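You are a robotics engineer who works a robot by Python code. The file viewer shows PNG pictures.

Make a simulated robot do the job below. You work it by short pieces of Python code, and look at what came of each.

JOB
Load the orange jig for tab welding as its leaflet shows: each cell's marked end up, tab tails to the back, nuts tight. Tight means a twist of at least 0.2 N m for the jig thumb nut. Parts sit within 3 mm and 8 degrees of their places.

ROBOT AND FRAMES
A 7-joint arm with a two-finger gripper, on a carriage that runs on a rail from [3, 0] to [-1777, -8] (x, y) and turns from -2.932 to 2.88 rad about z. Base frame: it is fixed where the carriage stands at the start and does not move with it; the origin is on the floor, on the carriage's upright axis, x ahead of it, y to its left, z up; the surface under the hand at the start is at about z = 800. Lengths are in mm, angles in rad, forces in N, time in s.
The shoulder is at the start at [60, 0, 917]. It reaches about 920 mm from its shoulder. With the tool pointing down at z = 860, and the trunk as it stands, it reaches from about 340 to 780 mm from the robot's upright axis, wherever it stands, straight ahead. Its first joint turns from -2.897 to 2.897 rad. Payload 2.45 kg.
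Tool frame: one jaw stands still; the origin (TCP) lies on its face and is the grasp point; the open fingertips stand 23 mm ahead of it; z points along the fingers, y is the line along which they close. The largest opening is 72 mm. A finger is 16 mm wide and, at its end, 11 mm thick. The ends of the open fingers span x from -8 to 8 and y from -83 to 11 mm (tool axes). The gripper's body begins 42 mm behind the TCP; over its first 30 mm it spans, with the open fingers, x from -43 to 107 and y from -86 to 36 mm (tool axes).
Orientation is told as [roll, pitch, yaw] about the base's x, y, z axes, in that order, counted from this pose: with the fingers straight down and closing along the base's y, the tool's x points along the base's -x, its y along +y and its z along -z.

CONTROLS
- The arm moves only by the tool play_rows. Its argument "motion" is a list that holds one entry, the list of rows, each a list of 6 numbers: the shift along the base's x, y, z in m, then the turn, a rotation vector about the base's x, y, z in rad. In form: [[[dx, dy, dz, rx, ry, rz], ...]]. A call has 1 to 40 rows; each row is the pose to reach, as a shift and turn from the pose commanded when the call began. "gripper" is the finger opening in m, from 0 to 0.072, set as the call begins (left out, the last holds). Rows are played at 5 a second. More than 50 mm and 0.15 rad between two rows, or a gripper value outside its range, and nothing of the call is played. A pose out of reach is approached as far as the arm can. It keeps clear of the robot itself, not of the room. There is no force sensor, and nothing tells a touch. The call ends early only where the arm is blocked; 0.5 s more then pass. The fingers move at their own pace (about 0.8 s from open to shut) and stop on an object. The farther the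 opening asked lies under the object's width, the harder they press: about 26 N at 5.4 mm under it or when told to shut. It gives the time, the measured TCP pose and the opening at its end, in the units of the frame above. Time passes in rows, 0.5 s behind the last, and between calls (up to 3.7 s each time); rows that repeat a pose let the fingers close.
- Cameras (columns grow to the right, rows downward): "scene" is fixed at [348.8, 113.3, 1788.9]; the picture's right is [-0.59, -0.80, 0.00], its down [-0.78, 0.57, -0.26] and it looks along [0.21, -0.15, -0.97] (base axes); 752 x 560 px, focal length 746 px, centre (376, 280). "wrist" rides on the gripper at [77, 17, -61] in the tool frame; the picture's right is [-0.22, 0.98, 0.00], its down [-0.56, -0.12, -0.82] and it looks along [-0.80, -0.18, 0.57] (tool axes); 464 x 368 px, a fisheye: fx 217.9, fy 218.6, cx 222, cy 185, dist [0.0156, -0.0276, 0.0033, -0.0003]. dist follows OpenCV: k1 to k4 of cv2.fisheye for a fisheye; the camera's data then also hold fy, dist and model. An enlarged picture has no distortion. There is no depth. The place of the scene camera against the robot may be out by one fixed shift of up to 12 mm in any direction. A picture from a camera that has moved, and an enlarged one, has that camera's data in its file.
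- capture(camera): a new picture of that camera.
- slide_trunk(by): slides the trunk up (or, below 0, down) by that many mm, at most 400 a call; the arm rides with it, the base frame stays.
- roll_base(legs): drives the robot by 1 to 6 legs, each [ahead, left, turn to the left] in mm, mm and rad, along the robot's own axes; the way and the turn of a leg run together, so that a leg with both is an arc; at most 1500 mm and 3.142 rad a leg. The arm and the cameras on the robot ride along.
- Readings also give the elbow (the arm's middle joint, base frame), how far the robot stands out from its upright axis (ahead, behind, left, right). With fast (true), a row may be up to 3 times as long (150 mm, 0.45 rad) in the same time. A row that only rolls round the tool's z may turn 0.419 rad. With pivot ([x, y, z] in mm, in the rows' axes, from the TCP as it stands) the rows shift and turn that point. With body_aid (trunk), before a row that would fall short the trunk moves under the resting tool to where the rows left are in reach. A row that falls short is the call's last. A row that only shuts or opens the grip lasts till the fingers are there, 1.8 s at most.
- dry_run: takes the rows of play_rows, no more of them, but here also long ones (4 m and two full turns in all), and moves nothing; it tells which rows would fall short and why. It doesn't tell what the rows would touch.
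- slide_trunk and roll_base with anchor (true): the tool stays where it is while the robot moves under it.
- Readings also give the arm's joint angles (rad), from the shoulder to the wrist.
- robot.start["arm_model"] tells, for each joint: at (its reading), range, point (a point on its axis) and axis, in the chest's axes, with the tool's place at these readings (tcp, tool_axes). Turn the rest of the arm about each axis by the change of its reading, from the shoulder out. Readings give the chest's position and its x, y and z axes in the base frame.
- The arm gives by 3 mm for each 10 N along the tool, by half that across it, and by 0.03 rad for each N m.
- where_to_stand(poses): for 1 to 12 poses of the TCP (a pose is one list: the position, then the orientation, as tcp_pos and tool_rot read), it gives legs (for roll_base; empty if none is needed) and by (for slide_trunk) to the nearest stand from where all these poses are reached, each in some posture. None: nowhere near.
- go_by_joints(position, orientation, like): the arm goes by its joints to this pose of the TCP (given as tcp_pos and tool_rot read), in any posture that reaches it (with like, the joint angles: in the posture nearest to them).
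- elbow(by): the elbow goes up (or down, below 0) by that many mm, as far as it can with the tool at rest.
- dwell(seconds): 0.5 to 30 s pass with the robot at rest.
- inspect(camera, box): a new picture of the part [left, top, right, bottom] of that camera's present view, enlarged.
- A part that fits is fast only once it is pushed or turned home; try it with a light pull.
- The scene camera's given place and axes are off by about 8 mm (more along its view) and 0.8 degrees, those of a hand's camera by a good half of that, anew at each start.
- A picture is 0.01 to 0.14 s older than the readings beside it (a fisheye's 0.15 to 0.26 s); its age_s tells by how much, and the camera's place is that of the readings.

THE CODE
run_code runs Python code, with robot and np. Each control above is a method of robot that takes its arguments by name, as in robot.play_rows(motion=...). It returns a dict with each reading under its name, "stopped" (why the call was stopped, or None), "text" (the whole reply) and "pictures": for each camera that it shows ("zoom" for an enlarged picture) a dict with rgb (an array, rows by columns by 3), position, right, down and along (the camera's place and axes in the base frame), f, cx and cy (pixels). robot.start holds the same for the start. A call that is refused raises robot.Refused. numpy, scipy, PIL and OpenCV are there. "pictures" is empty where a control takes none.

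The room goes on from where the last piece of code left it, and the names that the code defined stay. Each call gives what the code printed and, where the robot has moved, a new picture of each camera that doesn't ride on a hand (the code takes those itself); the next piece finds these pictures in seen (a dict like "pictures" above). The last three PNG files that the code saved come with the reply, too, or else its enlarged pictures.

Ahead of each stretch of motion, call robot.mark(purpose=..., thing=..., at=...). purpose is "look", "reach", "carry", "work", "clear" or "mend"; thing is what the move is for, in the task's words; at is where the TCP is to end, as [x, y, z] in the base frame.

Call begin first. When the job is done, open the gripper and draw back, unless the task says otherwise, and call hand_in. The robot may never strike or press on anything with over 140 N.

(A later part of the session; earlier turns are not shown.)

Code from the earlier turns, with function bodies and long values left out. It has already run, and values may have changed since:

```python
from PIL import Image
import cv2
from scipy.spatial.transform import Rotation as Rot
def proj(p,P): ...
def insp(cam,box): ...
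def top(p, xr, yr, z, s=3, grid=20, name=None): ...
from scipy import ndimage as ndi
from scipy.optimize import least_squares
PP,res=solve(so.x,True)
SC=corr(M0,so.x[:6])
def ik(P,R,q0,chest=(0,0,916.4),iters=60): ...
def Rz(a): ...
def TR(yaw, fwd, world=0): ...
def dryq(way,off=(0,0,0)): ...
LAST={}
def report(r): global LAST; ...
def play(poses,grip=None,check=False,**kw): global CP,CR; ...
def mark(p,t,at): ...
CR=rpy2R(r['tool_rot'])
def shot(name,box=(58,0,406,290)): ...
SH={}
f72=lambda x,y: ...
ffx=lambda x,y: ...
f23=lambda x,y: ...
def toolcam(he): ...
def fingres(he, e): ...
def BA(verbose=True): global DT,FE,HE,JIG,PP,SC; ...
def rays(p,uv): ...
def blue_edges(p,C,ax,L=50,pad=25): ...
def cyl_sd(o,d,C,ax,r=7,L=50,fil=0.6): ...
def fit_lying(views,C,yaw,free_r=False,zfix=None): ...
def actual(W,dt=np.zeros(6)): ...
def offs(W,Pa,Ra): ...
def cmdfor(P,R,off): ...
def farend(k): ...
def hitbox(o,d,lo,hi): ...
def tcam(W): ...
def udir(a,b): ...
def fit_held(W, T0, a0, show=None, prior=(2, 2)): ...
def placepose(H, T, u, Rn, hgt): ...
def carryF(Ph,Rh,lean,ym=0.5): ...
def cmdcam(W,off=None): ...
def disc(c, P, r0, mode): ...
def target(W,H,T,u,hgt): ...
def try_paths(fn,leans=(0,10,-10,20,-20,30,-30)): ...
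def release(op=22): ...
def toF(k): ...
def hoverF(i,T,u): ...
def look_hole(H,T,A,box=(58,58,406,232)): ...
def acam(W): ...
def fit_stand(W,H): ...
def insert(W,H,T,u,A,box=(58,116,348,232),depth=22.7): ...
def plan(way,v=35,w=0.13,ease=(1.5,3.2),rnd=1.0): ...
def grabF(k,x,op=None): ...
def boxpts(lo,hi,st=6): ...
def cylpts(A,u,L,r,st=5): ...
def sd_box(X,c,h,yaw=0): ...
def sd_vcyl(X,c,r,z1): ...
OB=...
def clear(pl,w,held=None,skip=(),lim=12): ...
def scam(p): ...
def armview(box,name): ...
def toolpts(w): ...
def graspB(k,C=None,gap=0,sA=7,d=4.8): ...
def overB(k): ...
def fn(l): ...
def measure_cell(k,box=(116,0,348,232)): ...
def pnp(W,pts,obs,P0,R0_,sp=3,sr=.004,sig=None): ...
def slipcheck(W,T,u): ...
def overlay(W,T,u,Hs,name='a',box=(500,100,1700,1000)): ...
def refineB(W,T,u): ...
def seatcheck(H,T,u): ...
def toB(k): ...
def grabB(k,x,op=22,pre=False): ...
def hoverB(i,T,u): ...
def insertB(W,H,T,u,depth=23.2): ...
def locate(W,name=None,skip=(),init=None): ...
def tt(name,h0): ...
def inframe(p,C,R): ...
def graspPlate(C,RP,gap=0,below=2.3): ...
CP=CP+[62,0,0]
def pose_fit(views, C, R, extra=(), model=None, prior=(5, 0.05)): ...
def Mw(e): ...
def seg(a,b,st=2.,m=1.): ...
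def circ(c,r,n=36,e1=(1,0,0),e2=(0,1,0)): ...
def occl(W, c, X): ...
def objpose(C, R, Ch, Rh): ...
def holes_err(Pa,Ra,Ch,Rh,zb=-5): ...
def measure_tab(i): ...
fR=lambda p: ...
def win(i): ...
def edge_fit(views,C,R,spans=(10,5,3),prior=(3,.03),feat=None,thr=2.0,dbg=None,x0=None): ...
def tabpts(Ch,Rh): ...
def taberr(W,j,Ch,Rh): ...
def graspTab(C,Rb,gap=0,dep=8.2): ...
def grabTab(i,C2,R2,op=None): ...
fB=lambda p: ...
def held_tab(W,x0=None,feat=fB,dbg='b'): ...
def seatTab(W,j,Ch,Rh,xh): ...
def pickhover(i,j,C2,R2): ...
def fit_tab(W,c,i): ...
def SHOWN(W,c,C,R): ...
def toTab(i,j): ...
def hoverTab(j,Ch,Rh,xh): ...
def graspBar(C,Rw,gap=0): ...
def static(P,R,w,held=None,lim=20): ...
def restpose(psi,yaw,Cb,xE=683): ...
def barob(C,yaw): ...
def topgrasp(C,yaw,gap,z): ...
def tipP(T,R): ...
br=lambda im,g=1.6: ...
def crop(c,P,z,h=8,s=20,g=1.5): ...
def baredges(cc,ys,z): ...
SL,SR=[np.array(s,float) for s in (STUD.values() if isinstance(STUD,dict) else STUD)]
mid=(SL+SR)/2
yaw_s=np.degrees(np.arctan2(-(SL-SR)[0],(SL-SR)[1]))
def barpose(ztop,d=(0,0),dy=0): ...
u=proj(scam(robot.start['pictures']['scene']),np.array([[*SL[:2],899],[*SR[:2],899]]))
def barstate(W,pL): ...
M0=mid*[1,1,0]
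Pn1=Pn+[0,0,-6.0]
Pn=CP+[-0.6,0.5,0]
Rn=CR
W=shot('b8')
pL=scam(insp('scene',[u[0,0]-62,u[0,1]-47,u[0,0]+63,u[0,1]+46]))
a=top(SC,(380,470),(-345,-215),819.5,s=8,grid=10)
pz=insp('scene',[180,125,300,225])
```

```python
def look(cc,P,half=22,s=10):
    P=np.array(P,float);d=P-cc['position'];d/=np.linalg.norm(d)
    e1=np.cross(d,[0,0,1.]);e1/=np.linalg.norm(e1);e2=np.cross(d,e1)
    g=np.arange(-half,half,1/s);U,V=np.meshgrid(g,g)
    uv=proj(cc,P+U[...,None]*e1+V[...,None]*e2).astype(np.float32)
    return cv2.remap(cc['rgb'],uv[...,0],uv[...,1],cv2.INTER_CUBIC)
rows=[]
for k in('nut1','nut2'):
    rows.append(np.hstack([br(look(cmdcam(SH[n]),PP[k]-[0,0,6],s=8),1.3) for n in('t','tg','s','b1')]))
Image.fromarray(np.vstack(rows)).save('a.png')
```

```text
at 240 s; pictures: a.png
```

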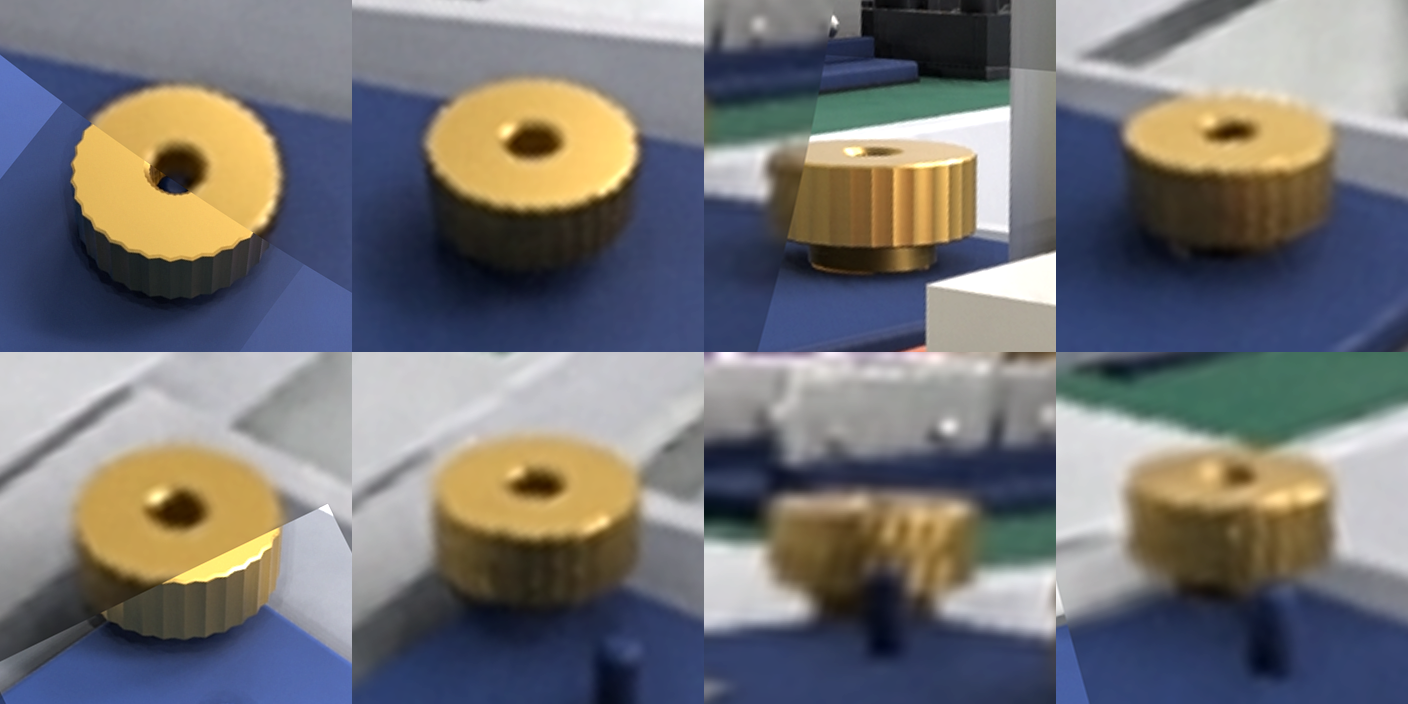

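```python
OB['bar']=barob(np.array([mid[0],mid[1],870.5]),yaw_s)
N1=np.array(PP['nut1']);N2=np.array(PP['nut2'])
def nutpose(C,yaw,z,r=13.0):
    R=TR(yaw,0);P=np.array([C[0],C[1],z])+R@[0,r,0];return P,R
Ph,Rh=nutpose(N1,90,851,17)
P0=CP.copy()
way=[(P0+[-1.3,0,3],CR,6),(P0+[-2,0,26],CR,20),(P0+[-45,-70,34],CR,35),(Ph+[3,22,40],Rh,35),(Ph+[0,2,10],Rh,25),(Ph,Rh,12)]
pl=plan(way);print(dryq(pl),Ph);_=clear(pl[:3],18);
_sv=(CP,CR);CP,CR=pl[2];_=clear(pl[3:],35);CP,CR=_sv
for P,R in pl: print(np.round(P,1))
print([ (j['range']) for j in robot.start['arm_model']['joints']] if 'joints' in robot.start['arm_model'] else robot.start['arm_model'])
```

```text
every row is in reach [ 417.39 -244.62  851.  ]
clearance {('fing', 'cells'): (9.0, 0), ('fing', 'gplate'): (2.8, 0), ('fing', 'tails'): (1.5, 1), ('fing', 'bar'): (0.0, 0)} rows 3
clearance {('fing', 'posts'): (11.4, 2), ('fing', 'nuts'): (8.9, 8), ('fing', 'studs'): (11.4, 2)} rows 9
[495.8 -50.4 892.6]
[492.6 -54.2 906.9]
[481.7 -71.5 917.7]
[ 463.9 -101.2  921.3]
[ 448.8 -133.4  918.4]
[ 437.5 -166.6  909.2]
[ 427.6 -199.3  897.9]
[ 420.8 -224.8  882.5]
[ 418.  -239.   864.6]
[ 417.4 -244.   854.2]
[ 417.4 -244.5  851.4]
[ 417.4 -244.6  851. ]
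{'at': [0.16284, 0.09163, -0.40474, 1.7935, -0.39776, 1.49976, -1.01351], 'range': [[-2.86234, 2.86234], [-1.46608, 2.05949], [-2.56563, 2.56563], [0.03491, 2.56563], [-2.86234, 2.86234], [-2.86234, 2.86234], [-3.00197, 3.00197]], 'point': [[60.0, 0.0, -168.4], [60.0, 0.0, 0.0], [71.0, -1.8, 121.2], [128.8, -26.6, 401.0], [222.1, -85.6, 406.1], [398.1, -200.3, 339.6], [398.2, -200.4, 269.6]], 'axis': [[0.0, 0.0, -1.0], [0.162, 0.9868, 0.0], [0.0903, -0.0148, 0.9958], [0.5359, 0.8435, -0.036], [0.7988, -0.5204, -0.3019], [0.7356, 0.4577, -0.4993], [0.0015, -0.0005, -1.0]], 'slides': [False, False, False, False, False, False, False], 'tcp': [398.4, -200.4, 158.0], 'tool_axes': [[-1.0, -0.0001, -0.0015], [-0.0001, 1.0, -0.0005], [0.0015, -0.0005, -1.0]]}
at 240 s; pictures: scene
```

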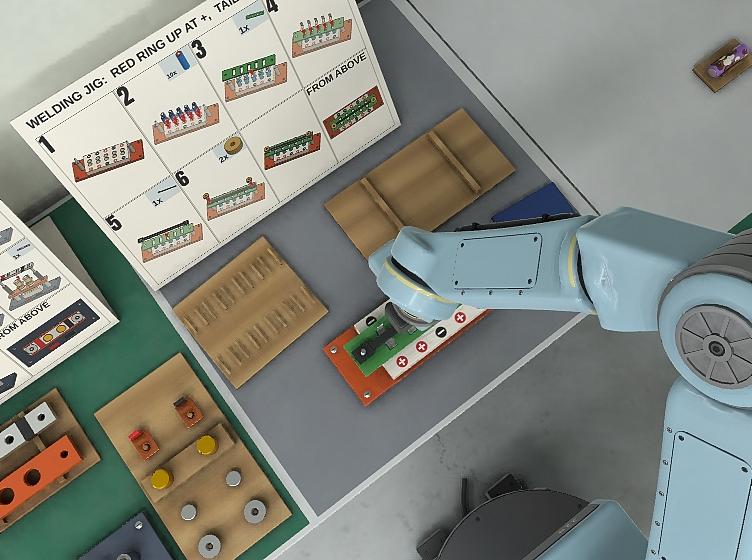

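```python
mark('clear','clamp bar',P0+[-3,-2,25])
play([(CP,CR)],grip=17)
play([(P0+[-1.3,0,2],CR),(P0+[-1.8,0,12],CR),(P0+[-3,-2,25],CR)])
mark('reach','thumb nut',nutpose(N1,90,834.5,14)[0])
way=[(P0+[-45,-70,34],CR,35),(Ph+[3,22,40],Rh,35),(Ph+[0,2,10],Rh,25),(Ph,Rh,12)]
pl=plan(way,ease=(1,3.2));_=clear(pl,36)
play(pl+[pl[-1]],grip=36)
W=shot('n0')
Image.fromarray(W['rgb']).resize((1160,920)).save('a.png')
```

```text
t 240.9 stop None tcp [496.3 -51.6 889.2] dP [-0.27 -1.18 -1.07] dR(mrad) [-3.09 -0.29 -3.92] grip 17.0 
  q [ 0.66  0.7   0.73  2.07 -0.98  0.78 -1.17] elb [297.2, -153.2, 1308.7] chest [-2.7, 0.3, 1017.8]
t 241.8 stop None tcp [492.4 -52.9 915.6] dP [-1.17 -0.48  0.33] dR(mrad) [-3.09 -2.29 -3.91] grip 17.0 
  q [ 0.7   0.65  0.78  2.07 -0.93  0.83 -1.24] elb [280.0, -154.5, 1323.4] chest [-2.8, 0.3, 1017.8]
clearance {('fing', 'posts'): (10.8, 3), ('fing', 'nuts'): (8.9, 9), ('fing', 'studs'): (10.8, 3)} rows 10
t 244.0 stop None tcp [ 416.7 -244.1  850.2] dP [-0.69  0.52 -0.8 ] dR(mrad) [-6.   -1.01  2.21] grip 35.8 
  q [ 1.08  0.76  0.64  2.1  -1.04  0.66 -1.53] elb [219.4, -254.7, 1288.0] chest [-2.7, 0.2, 1017.9]
cam-derived dP [ 1.62  1.29 -0.55] dR [-5.84 -0.15  1.34]
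at 244 s; pictures: scene, a.png
```

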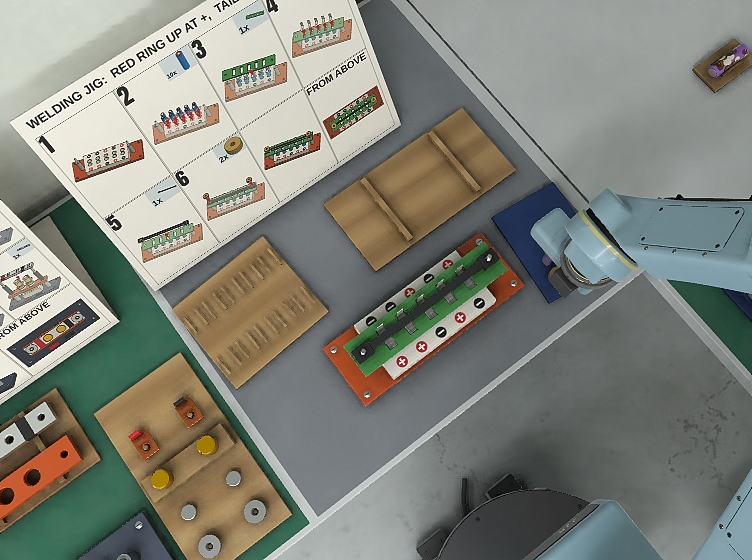

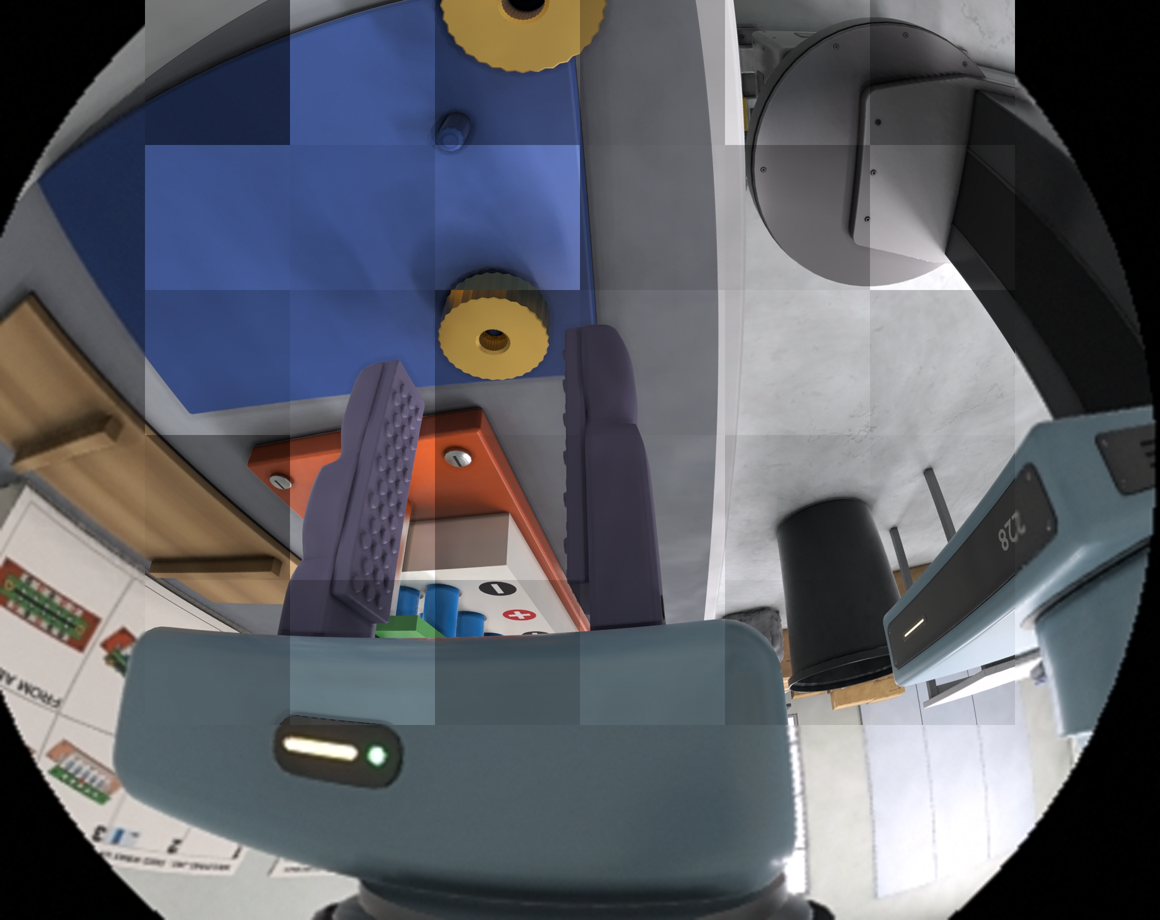

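```python
def nutfit(cc,C,span=2.0,use=None):
    # top face of the nut in the frame of cc (z = const): rim of the knurl and rim of the bore
    C=np.array(C,float);an=np.linspace(0,2*np.pi,360,endpoint=False);dirs=np.stack([np.cos(an),np.sin(an),0*an],1)
    for sp in(span,1.0):
        rr=np.arange(12.7-sp,12.7+sp,0.04);X=C+dirs[:,None]*rr[None,:,None]
        uv=proj(cc,X).astype(np.float32);im=cv2.remap(cc['rgb'],uv[...,0],uv[...,1],cv2.INTER_LINEAR).astype(float)
        g=np.log(im[...,0]+25);dg=-ndi.gaussian_filter1d(g,2,axis=1,order=1);i=dg.argmax(1);ok=dg.max(1)>0.012
        if use is not None: ok&=use(an)
        Q=C[:2]+dirs[:,:2]*rr[i][:,None]
        o=least_squares(lambda y:np.linalg.norm(Q[ok]-y[:2],axis=1)-y[2],np.r_[C[:2],12.7],loss='cauchy',f_scale=.35)
        C[:2]=o.x[:2]
    return C,o.x[2],(np.abs(o.fun)<.5).sum()/360
Pa,Ra=locate(W)
for cc,nm in((cmdcam(W),'cmd'),(acam(W),'act')): print(nm,nutfit(cc,N1*[1,1,0]+[0,0,819.5]))
print('SC',nutfit(SC,N1*[1,1,0]+[0,0,819.5]))
Image.fromarray(top(acam(W),(390,455),(-335,-222),819.5,s=10,grid=5)).save('a.png')
def jigshot():
    out=[]
    for s_ in(SL,SR):
        v=proj(scam(robot.start['pictures']['scene']),np.array([*s_[:2],880.]))
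        out.append(scam(insp('scene',[v[0]-62,v[1]-47,v[0]+63,v[1]+46])))
    return out
JS0=jigshot()
Image.fromarray(np.hstack([q['rgb'] for q in JS0])).save('b.png')
Image.fromarray(np.hstack([br(top(inframe(q,M0,Rz(yaw_s)),(-16,16),(y0-18,y0+18),875.4,s=18,grid=2),2) for q,y0 in zip(JS0,(100,-100))])).save('c.png')
```

```text
locate {'mf3': 0.1, 'mf4': 0.1, 'sc1': 0.4, 'sc3': 0.4} 
  off [-0.68  0.44 -0.21] [-4.03 -0.72  2.21] sd [0.49 0.75 0.61] [3.09 3.54 2.9 ]
cmd (array([ 435.1 , -244.95,  819.5 ]), np.float64(12.810043809999822), np.float64(1.0))
act (array([ 434.38, -244.78,  819.5 ]), np.float64(12.763136690254319), np.float64(1.0))
SC (array([ 434.54, -244.64,  819.5 ]), np.float64(12.875044678553074), np.float64(1.0))
at 244 s; pictures: a.png, b.png, c.png
```

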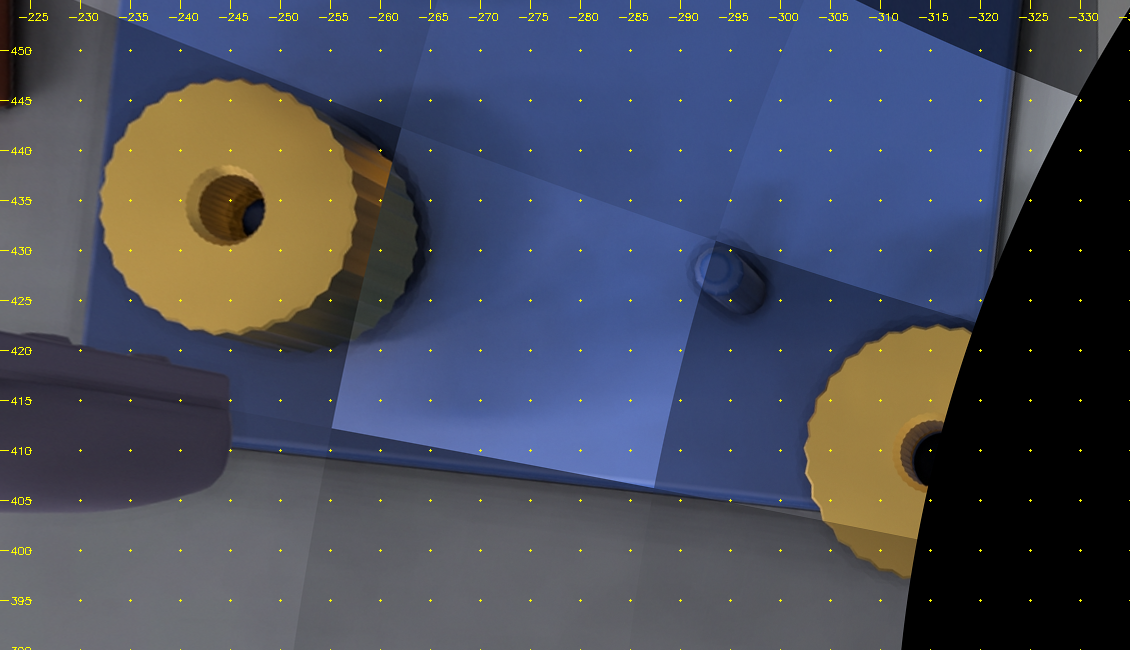

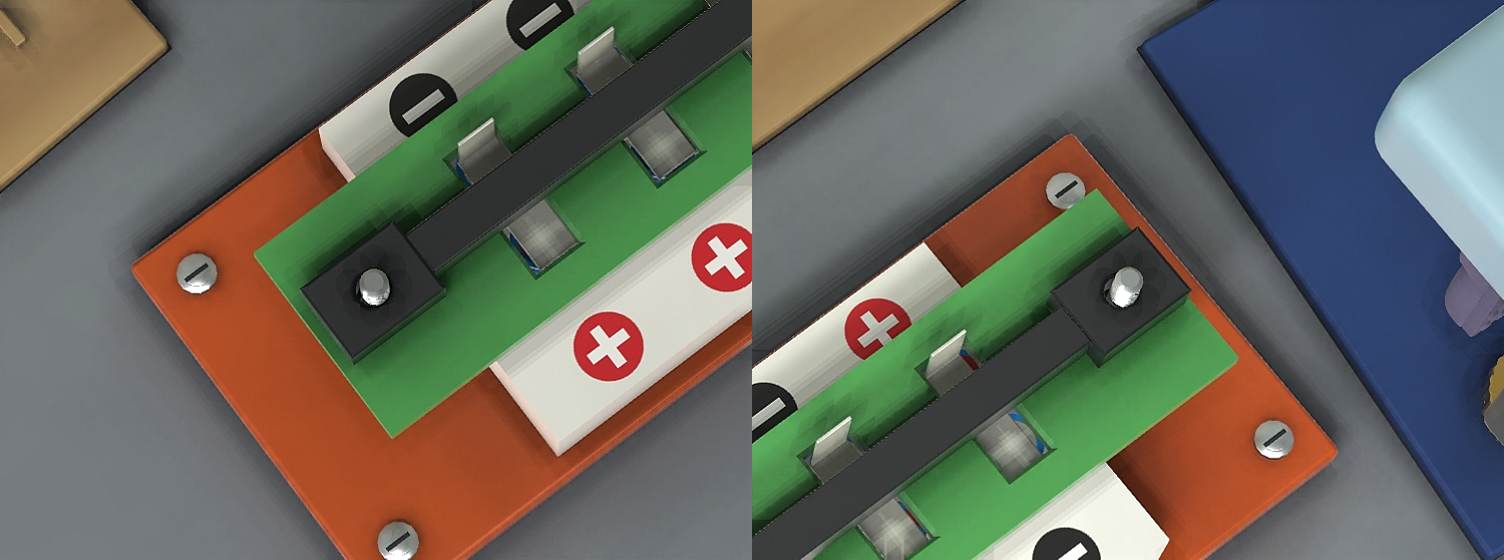

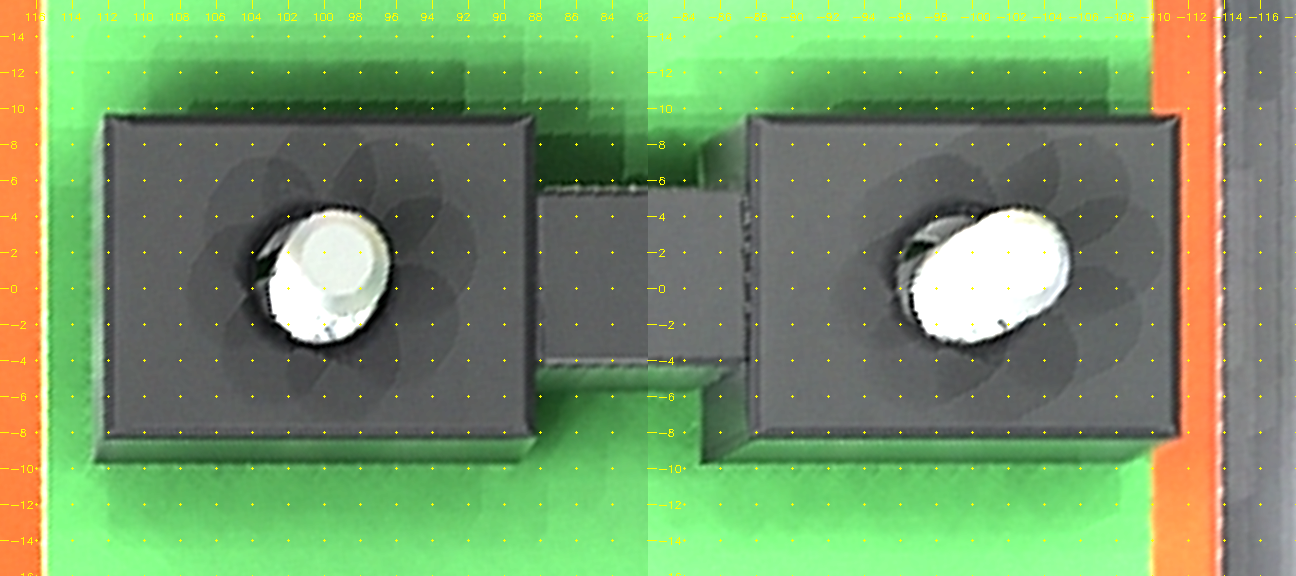

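```python
N1=np.array([434.45,-244.7,819.5])
o_=Pa-CP
Pg,Rg=nutpose(N1,90,834.0,13.5);Pc=Pg-o_;Rc=Rot.from_rotvec([0.003,0,0]).as_matrix()@Rg
play([(Pc+[-3,0,12],Rc),(Pc+[-2.5,0,5],Rc),(Pc+[-1.2,0,1],Rc),(Pc,Rc)])
play([(Pc,Rc),(Pc,Rc)],grip=0)
W=shot('n1');Pa,Ra=locate(W)
Image.fromarray(W['rgb']).resize((1160,920)).save('a.png')
q=np.array(LAST['joint angles'])
for s_ in(SR,SL):
    qq=q.copy()
    for yw in(90,120,150,170):
        qq,e=ik(*nutpose(s_,yw,912),qq,chest=(-2.8,0.2,1017.8));print(yw,np.round(qq,2),round(e,4))
```

```text
t 245.0 stop None tcp [ 422.1 -246.3  834.8] dP [ 0.47 -1.16  0.59] dR(mrad) [-9.   -1.01  2.21] grip 35.8 
  q [ 1.05  0.79  0.61  2.09 -1.07  0.63 -1.5 ] elb [229.6, -256.9, 1280.7] chest [-2.6, 0.1, 1017.9]
t 246.0 stop None tcp [ 422.3 -246.3  835.1] dP [ 0.67 -1.16  0.89] dR(mrad) [-2.01  4.    3.21] grip 24.8 
  q [ 1.05  0.79  0.61  2.08 -1.06  0.64 -1.51] elb [232.4, -256.9, 1278.2] chest [-2.7, 0.2, 1017.9]
cam-derived dP [ 1.33 -0.93  0.69] dR [-2.82  6.86  1.62]
locate {'mf4': 0.0, 'sc1': 0.3, 'sc3': 0.4} 
  off [-0.43 -0.06 -0.37] [-1.59  2.67  1.2 ] sd [0.47 0.82 0.57] [3.53 3.49 3.4 ]
90 [ 0.92  0.69  0.76  1.99 -0.93  0.87 -1.53] 0.0
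120 [ 0.99  0.74  0.85  1.97 -1.03  0.93 -2.02] 0.0
150 [ 1.03  0.79  0.93  1.95 -1.12  1.   -2.52] 0.0
170 [ 1.05  0.82  0.97  1.93 -1.17  1.04 -2.85] 0.0001
90 [ 0.51  0.65  0.77  2.09 -0.93  0.8  -1.02] 0.0
120 [ 0.58  0.69  0.87  2.09 -1.03  0.86 -1.51] 0.0
150 [ 0.64  0.74  0.95  2.07 -1.12  0.93 -2.  ] 0.0
170 [ 0.67  0.77  1.    2.06 -1.17  0.98 -2.34] 0.0001
at 246 s; pictures: scene, a.png
```

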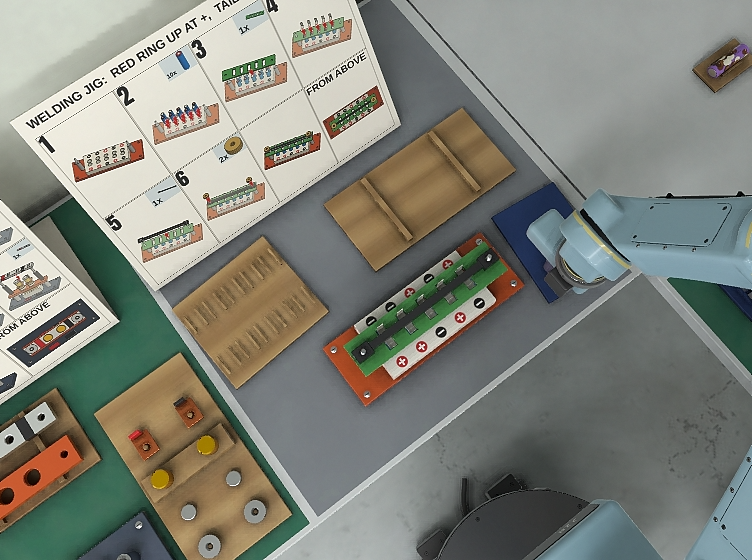

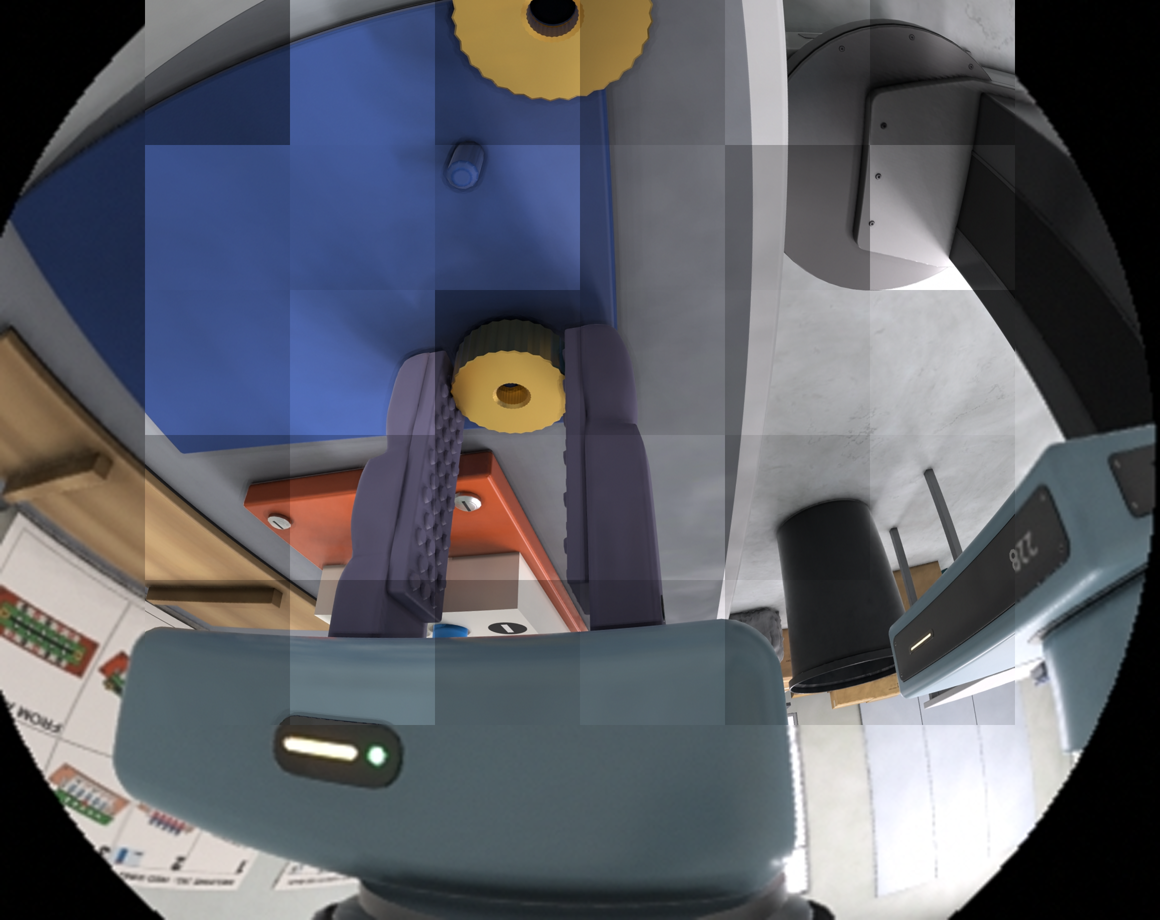

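```python
Cn,rr_,sh=nutfit(acam(W),N1,use=lambda an:np.abs(np.cos(an))<0.85);print(Cn,rr_,sh)
Nh=Ra.T@(Cn-Pa);print('in hand',Nh)
tc=tcam(W)
for z in(13.5,14,14.5,15): print(z,nutfit(tc,[0,-13,z],use=lambda an:np.abs(np.sin(an))<0.85))
nutpts=np.vstack([cylpts(np.array([0,-12.6,14.3]),[0,0,1],10,13,3),cylpts(np.array([0,-12.6,24.3]),[0,0,1],4,8,2)])
def overstud(s_,yaw,zbot,Nh=Nh,dr=0):
    R=TR(yaw,0);return np.array([s_[0],s_[1],zbot+14])-R@(Nh+[0,-dr,0]),R
Ph,Rh=overstud(SR,160,892)
P0=CP.copy()
way=[(P0+[0,0,16],CR,9),(P0+[5,5,55],TR(103,0),30),(overstud(SR,135,903)[0]+[-30,-35,0],TR(135,0),30),(overstud(SR,156,900)[0]+[-3,-3,0],TR(156,0),20),(Ph,Rh,10)]
pl=plan(way,w=0.14);print(dryq(pl),Ph);_=clear(pl,25,held=nutpts)
for P,R in pl: print(np.round(P,1))
```

```text
[ 433.67 -244.78  819.5 ] 12.760614902768708 0.6222222222222222
in hand [ -0.37 -12.52  14.31]
13.5 (array([  0.49, -12.24,  13.5 ]), np.float64(12.618517050296816), np.float64(0.6222222222222222))
14 (array([ -0.04, -12.41,  14.  ]), np.float64(12.700887597634294), np.float64(0.625))
14.5 (array([ -0.57, -12.58,  14.5 ]), np.float64(12.781701704804664), np.float64(0.6305555555555555))
15 (array([ -1.1 , -12.76,  15.  ]), np.float64(12.861587140911375), np.float64(0.6333333333333333))
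every row is in reach [ 496.55 -179.38  920.31]
clearance {('fing', 'blue'): (7.2, 0), ('fing', 'nuts'): (-0.8, 0), ('held', 'table'): (7.1, 0), ('held', 'posts'): (8.8, 13), ('held', 'blue'): (1.9, 0), ('held', 'nuts'): (-5.5, 0), ('held', 'studs'): (8.8, 13)} rows 14
[ 421.6 -245.1  837.2]
[ 421.9 -244.9  846.5]
[ 423.3 -243.4  862.4]
[ 427.1 -240.   881.7]
[ 433.7 -234.4  897. ]
[ 442.2 -227.5  907.8]
[ 450.9 -220.5  918.2]
[ 460.1 -212.7  926.5]
[ 470.6 -203.3  930. ]
[ 481.9 -192.4  929.3]
[ 491.3 -183.7  926.1]
[ 495.5 -180.1  922.5]
[ 496.4 -179.5  920.6]
[ 496.6 -179.4  920.3]
at 246 s; pictures: scene
```

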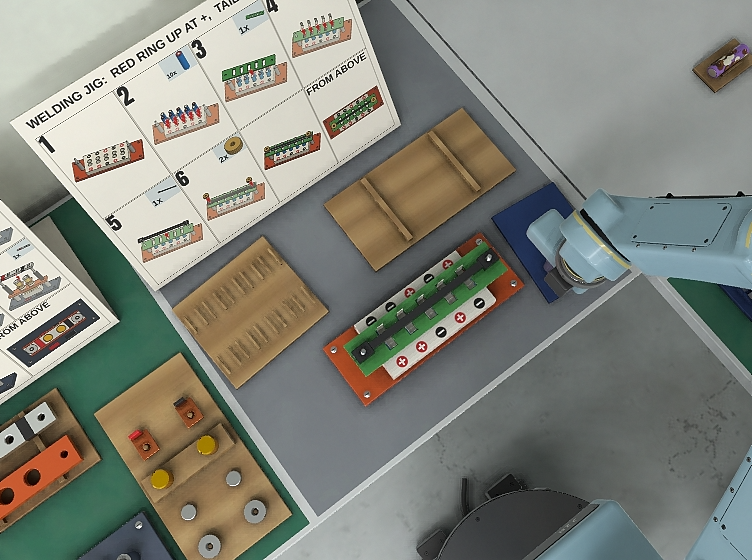

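```python
mark('carry','thumb nut',overstud(SR,160,883.5)[0])
play(pl+[pl[-1]])
W=shot('n2');Pa,Ra=locate(W)
Image.fromarray(W['rgb']).resize((1160,920)).save('a.png')
tc=tcam(W);print(nutfit(tc,[0,-13,14.31],use=lambda an:np.abs(np.sin(an))<0.85))
print('nut-stud',Pa+Ra@(Nh+[0,0,14])-[SR[0],SR[1],884.5])
```

```text
t 249.1 stop None tcp [ 496.5 -181.1  921.2] dP [-0.05 -1.72  0.89] dR(mrad) [ 1.54 -1.63 -2.53] grip 24.8 
  q [ 1.05  0.79  0.96  1.93 -1.13  1.03 -2.71] elb [235.6, -248.4, 1286.6] chest [-2.8, 0.3, 1017.9]
cam-derived dP [ 1.84 -2.12  0.5 ] dR [ 0.3  -1.52 -1.11]
locate {'mb0': 0.1, 'mb1': 0.1, 'mb2': 0.2, 'mb3': 0.1, 'mb4': 0.1, 'sc0': 0.6, 'sc1': 0.1, 'sc3': 0.7} 
  off [-0.43 -1.04 -0.27] [ 0.48 -0.11 -0.73] sd [0.36 0.19 0.48] [2.07 3.61 1.12]
(array([ -0.57, -12.71,  14.31]), np.float64(12.561315366157354), np.float64(0.6166666666666667))
nut-stud [-0.41 -1.03  7.23]
at 249 s; pictures: scene, a.png
```

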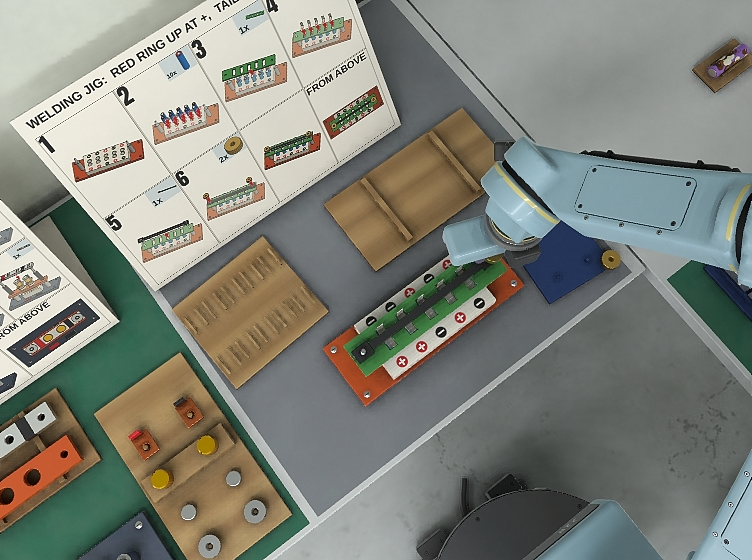

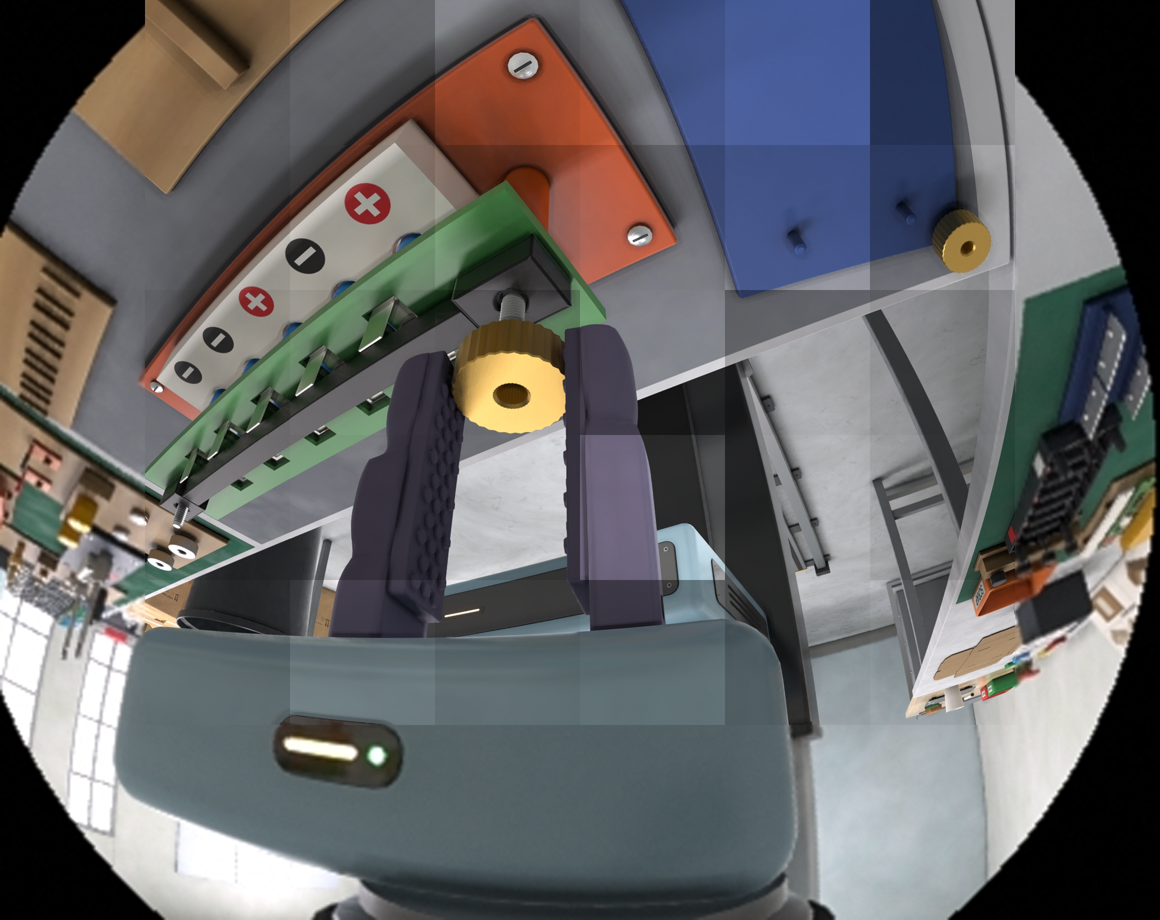

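```python
ca=acam(W)
def overlay(cc,polys,box,s=3,g=1.3):
    x0,y0,x1,y1=box;im=br(cv2.resize(cc['rgb'][y0:y1,x0:x1],None,fx=s,fy=s,interpolation=cv2.INTER_CUBIC),g)
    for X,col in polys:
        for v in proj(cc,np.array(X)):
            cv2.circle(im,(int(round((v[0]-x0+.5)*s-.5)),int(round((v[1]-y0+.5)*s-.5))),1,col,-1)
    return im
def blk(s_,z,dx=0.6,dy=0.3):
    t=np.linspace(-1,1,13);X=np.vstack([np.c_[9*t,12+0*t],np.c_[9*t,-12+0*t],np.c_[9+0*t,12*t],np.c_[-9+0*t,12*t]])
    return np.c_[X+[dx,dy],np.full(len(X),z)]@Rz(yaw_s).T+[s_[0],s_[1],0]
Cn=Pa+Ra@Nh
pol=[(blk(SR,875.4),(255,0,0)),(blk(SR,865.4),(255,255,0)),(circ([SR[0],SR[1],876],3)[:,:3],(0,255,255)),(circ(Cn,12.8,72)[:,:3],(255,0,255)),(circ(Cn-[0,0,10],12.8,72)[:,:3],(255,0,255))]
Image.fromarray(overlay(ca,pol,(850,400,1250,900),s=2.4)).save('a.png')
```

```text
at 249 s; pictures: a.png
```

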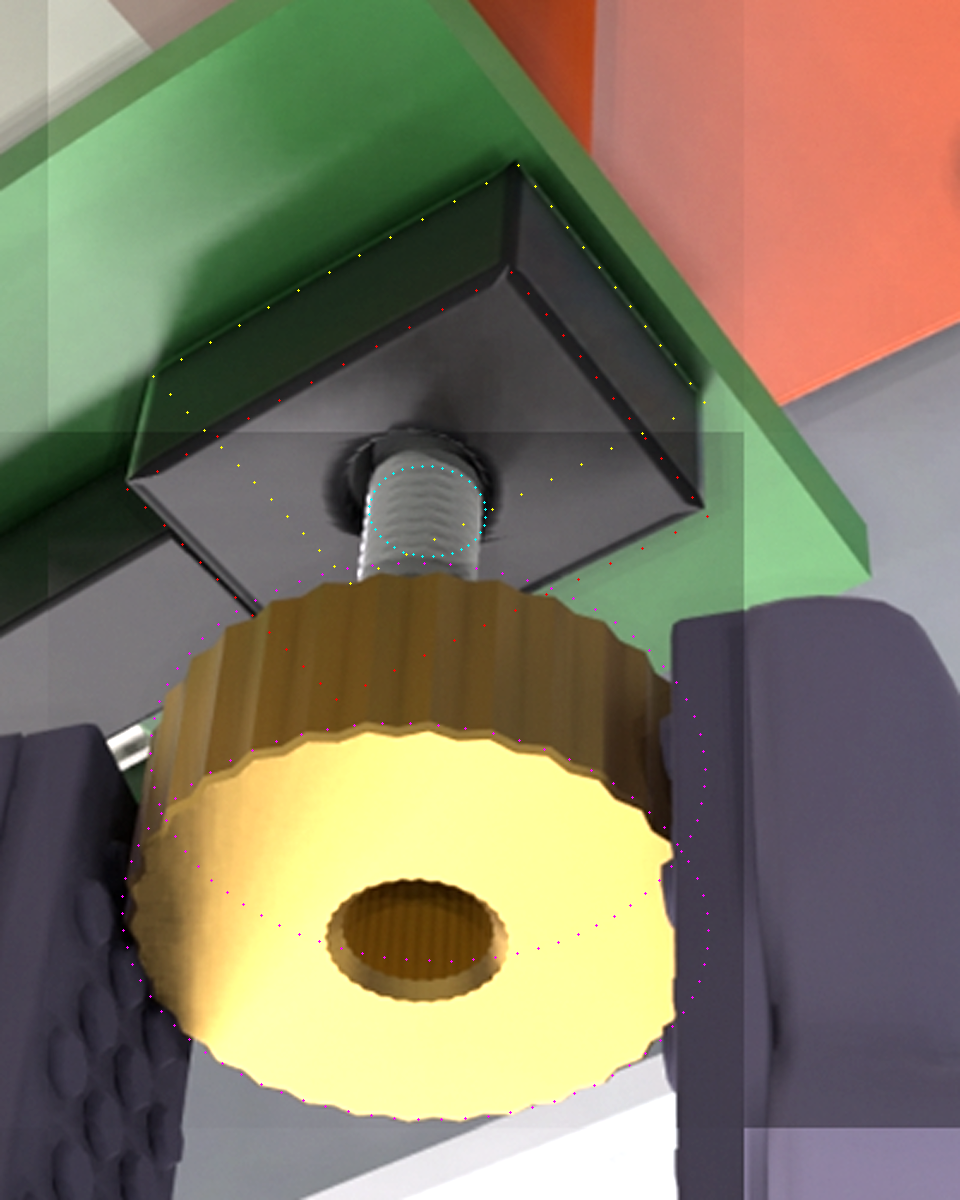

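```python
Nh=np.array([-0.45,-12.55,14.31])
d=np.array([SR[0],SR[1],884.5])-(Pa+Ra@(Nh+[0,0,14]));print(d)
Pn=CP+d;Rn=CR
play([(Pn+[0,0,z],Rn) for z in(3.5,0.5,-1.5,-2.5,-2.5)])
def nutstate(name,s_,box=(116,0,348,232),show=True):
    W=shot(name,box);Pa,Ra=locate(W)
    tc=tcam(W);f=nutfit(tc,Nh,use=lambda an:np.abs(np.sin(an))<0.85)
    print('in hand',f[0],round(f[1],2),'| nut bottom - stud axis',Pa+Ra@(Nh+[0,0,14])-[s_[0],s_[1],0])
    if show: Image.fromarray(br(cv2.resize(W['rgb'][450:950,800:1300],None,fx=2,fy=2,interpolation=cv2.INTER_CUBIC),1.2)).save('a.png')
    return W
W=nutstate('n3',SR,box=(58,0,348,232))
```

```text
[ 0.47  0.97 -7.23]
t 250.2 stop None tcp [ 496.4 -178.3  910. ] dP [-0.63  0.11 -0.58] dR(mrad) [ 1.53 -1.63 -4.53] grip 24.8 
  q [ 1.04  0.81  0.94  1.94 -1.14  1.01 -2.68] elb [239.4, -248.8, 1281.5] chest [-2.7, 0.2, 1017.9]
cam-derived dP [ 0.49 -1.4  -1.93] dR [-0.75 -0.3  -3.4 ]
locate {'mb0': 0.1, 'mb1': 0.1, 'mb2': 0.1, 'mb3': 0.1, 'mb4': 0.1, 'sc0': 0.3, 'sc1': 0.2, 'sc3': 0.5} 
  off [-0.22 -0.75  0.35] [ 0.75  0.01 -3.  ] sd [0.32 0.19 0.44] [1.96 3.56 1.09]
in hand [ -0.55 -12.72  14.31] 12.58 | nut bottom - stud axis [  0.23   0.29 882.63]
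at 250 s; pictures: scene, a.png
```

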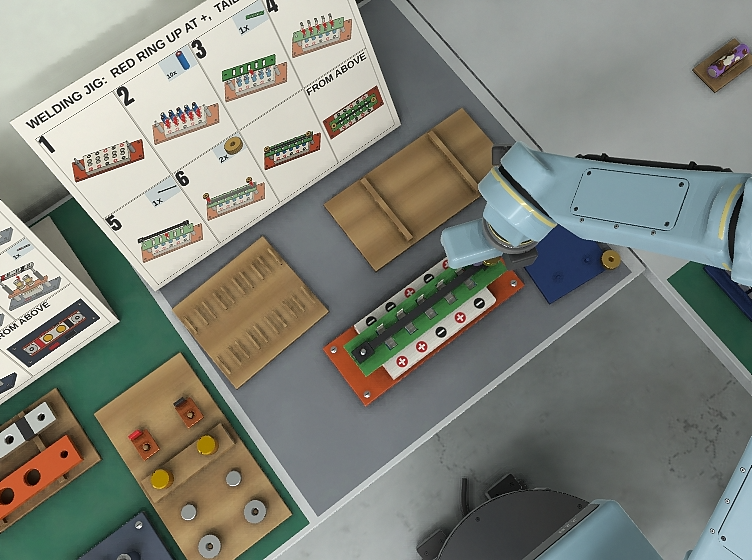

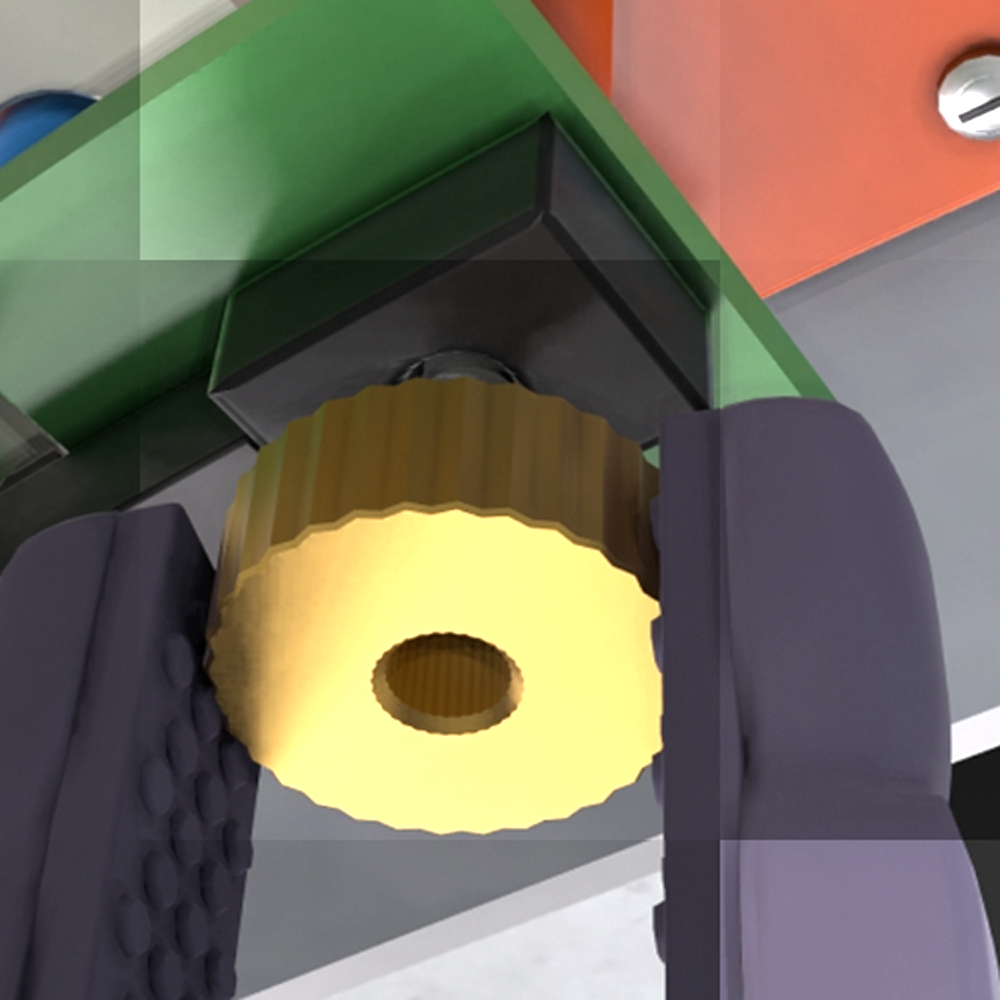

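```python
def angs(total,step=0.41,ramp=(0.45,0.8)):
    # eased row angles (rad, positive) that add up to total
    n=1
    while True:
        w=np.r_[ramp,np.ones(n),ramp[::-1]]
        if total/w.sum()<=step: break
        n+=1
    return np.cumsum(w)/w.sum()*total
def spin(a,dz,piv,shift=None,grip=None,dry=False):
    # a: row angles about +z (rad), dz: row heights, piv: pivot from the TCP (base axes, mm)
    global CP,CR
    sh=np.zeros((len(a),3)) if shift is None else np.array(shift,float)
    sh=sh+np.c_[np.zeros((len(a),2)),dz]
    rows=[[*map(float,s/1000),*map(float,Rot.from_rotvec([0,0,t]).as_rotvec())] for s,t in zip(sh,a)]
    kw=dict(motion=[rows],pivot=[float(v) for v in piv])
    if dry: return robot.dry_run(**kw)['text']
    if grip is not None: kw['gripper']=grip/1000
    r=robot.play_rows(**kw)
    Rz_=Rot.from_rotvec([0,0,a[-1]]).as_matrix()
    CP=CP+piv+sh[-1]-Rz_@piv;CR=Rz_@CR
    report(r)
    if r['stopped']: print(r['text']);raise RuntimeError('stopped')
    return r
print(np.round(CR,4))
for tot in(5.4,5.6):
    a=angs(tot);print(len(a),spin(-a,-2*a/a[-1],CR@Nh,dry=True))
```

```text
[[ 0.94 -0.34  0.  ]
 [-0.34 -0.94  0.  ]
 [ 0.    0.   -1.  ]]
15 would fall short: row 9, 10, 11, 12, 13, 14, 15 (row 9: joint 7 at its end (1 is at the shoulder); short by 24.0 mm and 2.566 rad; another posture of the arm reaches the last pose; with body_aid the robot looks for a place from which the rows are in reach)
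16 would fall short: row 9, 10, 11, 12, 13, 14, 15, 16 (row 9: joint 7 at its end (1 is at the shoulder); short by 23.0 mm and 2.67 rad; another posture of the arm reaches the last pose; with body_aid the robot looks for a place from which the rows are in reach)
at 250 s; pictures: scene
```

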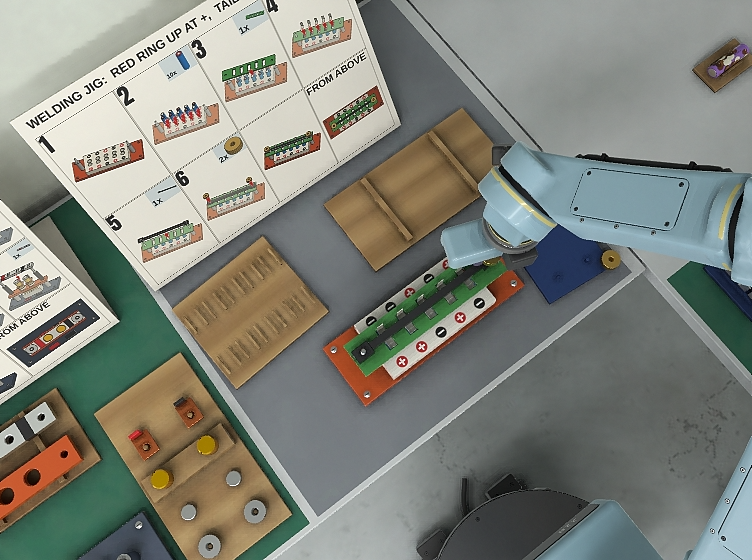

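```python
def spin(a,dz,piv,shift=None,grip=None,dry=False):
    global CP,CR
    sh=np.zeros((len(a),3)) if shift is None else np.array(shift,float)
    sh=sh+np.c_[np.zeros((len(a),2)),dz]
    rows=[[*map(float,s/1000),0.,0.,float(t)] for s,t in zip(sh,a)]
    kw=dict(motion=[rows],pivot=[float(v) for v in piv])
    if dry: return robot.dry_run(**kw)['text']
    if grip is not None: kw['gripper']=grip/1000
    r=robot.play_rows(**kw)
    Rz_=Rot.from_rotvec([0,0,a[-1]]).as_matrix()
    CP=CP+piv+sh[-1]-Rz_@piv;CR=Rz_@CR
    report(r)
    if r['stopped']: print(r['text']);raise RuntimeError('stopped')
    return r
for tot in(3.1,4,5.0,5.4,5.6):
    a=angs(tot);print(tot,len(a),spin(-a,-2*a/a[-1],CR@Nh,dry=True))
```

```text
3.1 10 every row is in reach
4 12 every row is in reach
5.0 14 every row is in reach
5.4 15 every row is in reach
5.6 16 every row is in reach
at 250 s; pictures: scene
```

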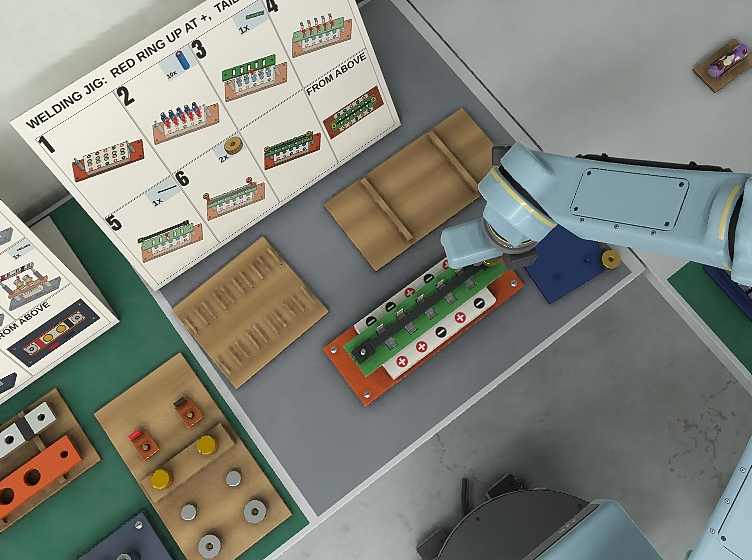

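```python
a=angs(5.4,step=0.33)
piv=CR@Nh
mark('work','thumb nut',CP+piv-Rot.from_rotvec([0,0,-5.4]).as_matrix()@piv+[0,0,-1.8])
spin(-a,-0.5-1.3*a/a[-1],piv)
W=nutstate('n4',SR,box=(58,0,406,232))
Image.fromarray(W['rgb']).resize((1160,920)).save('b.png')
```

```text
Traceback (most recent call last):
  File "code121", line 4, in <module>
    spin(-a,-0.5-1.3*a/a[-1],piv)
    ~~~~^^^^^^^^^^^^^^^^^^^^^^^^^
  File "code120", line 9, in spin
    r=robot.play_rows(**kw)
Refused: row 2 steps farther than a row can; nothing moved
at 250 s; pictures: scene
```

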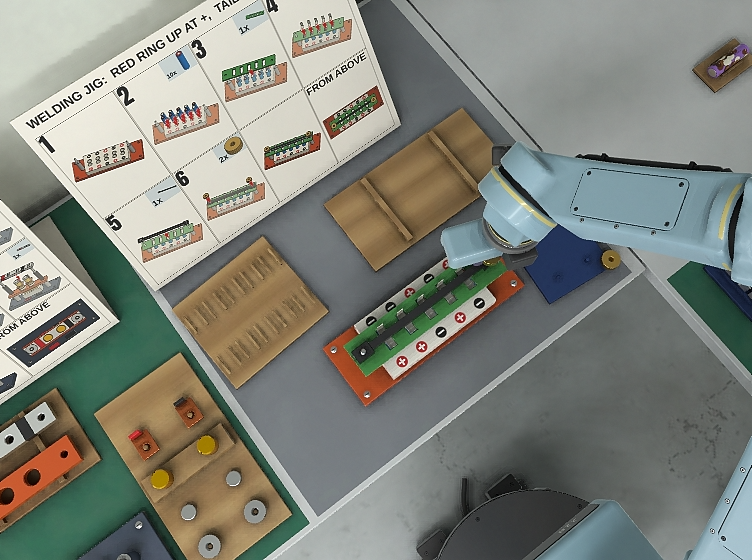

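```python
a=angs(5.4,step=0.148,ramp=(0.6,));print(len(a),np.diff(a).max(),spin(-a,-0.5-1.3*a/a[-1],piv,dry=True))
```

```text
38 0.14516129032258185 every row is in reach
at 250 s; pictures: scene
```

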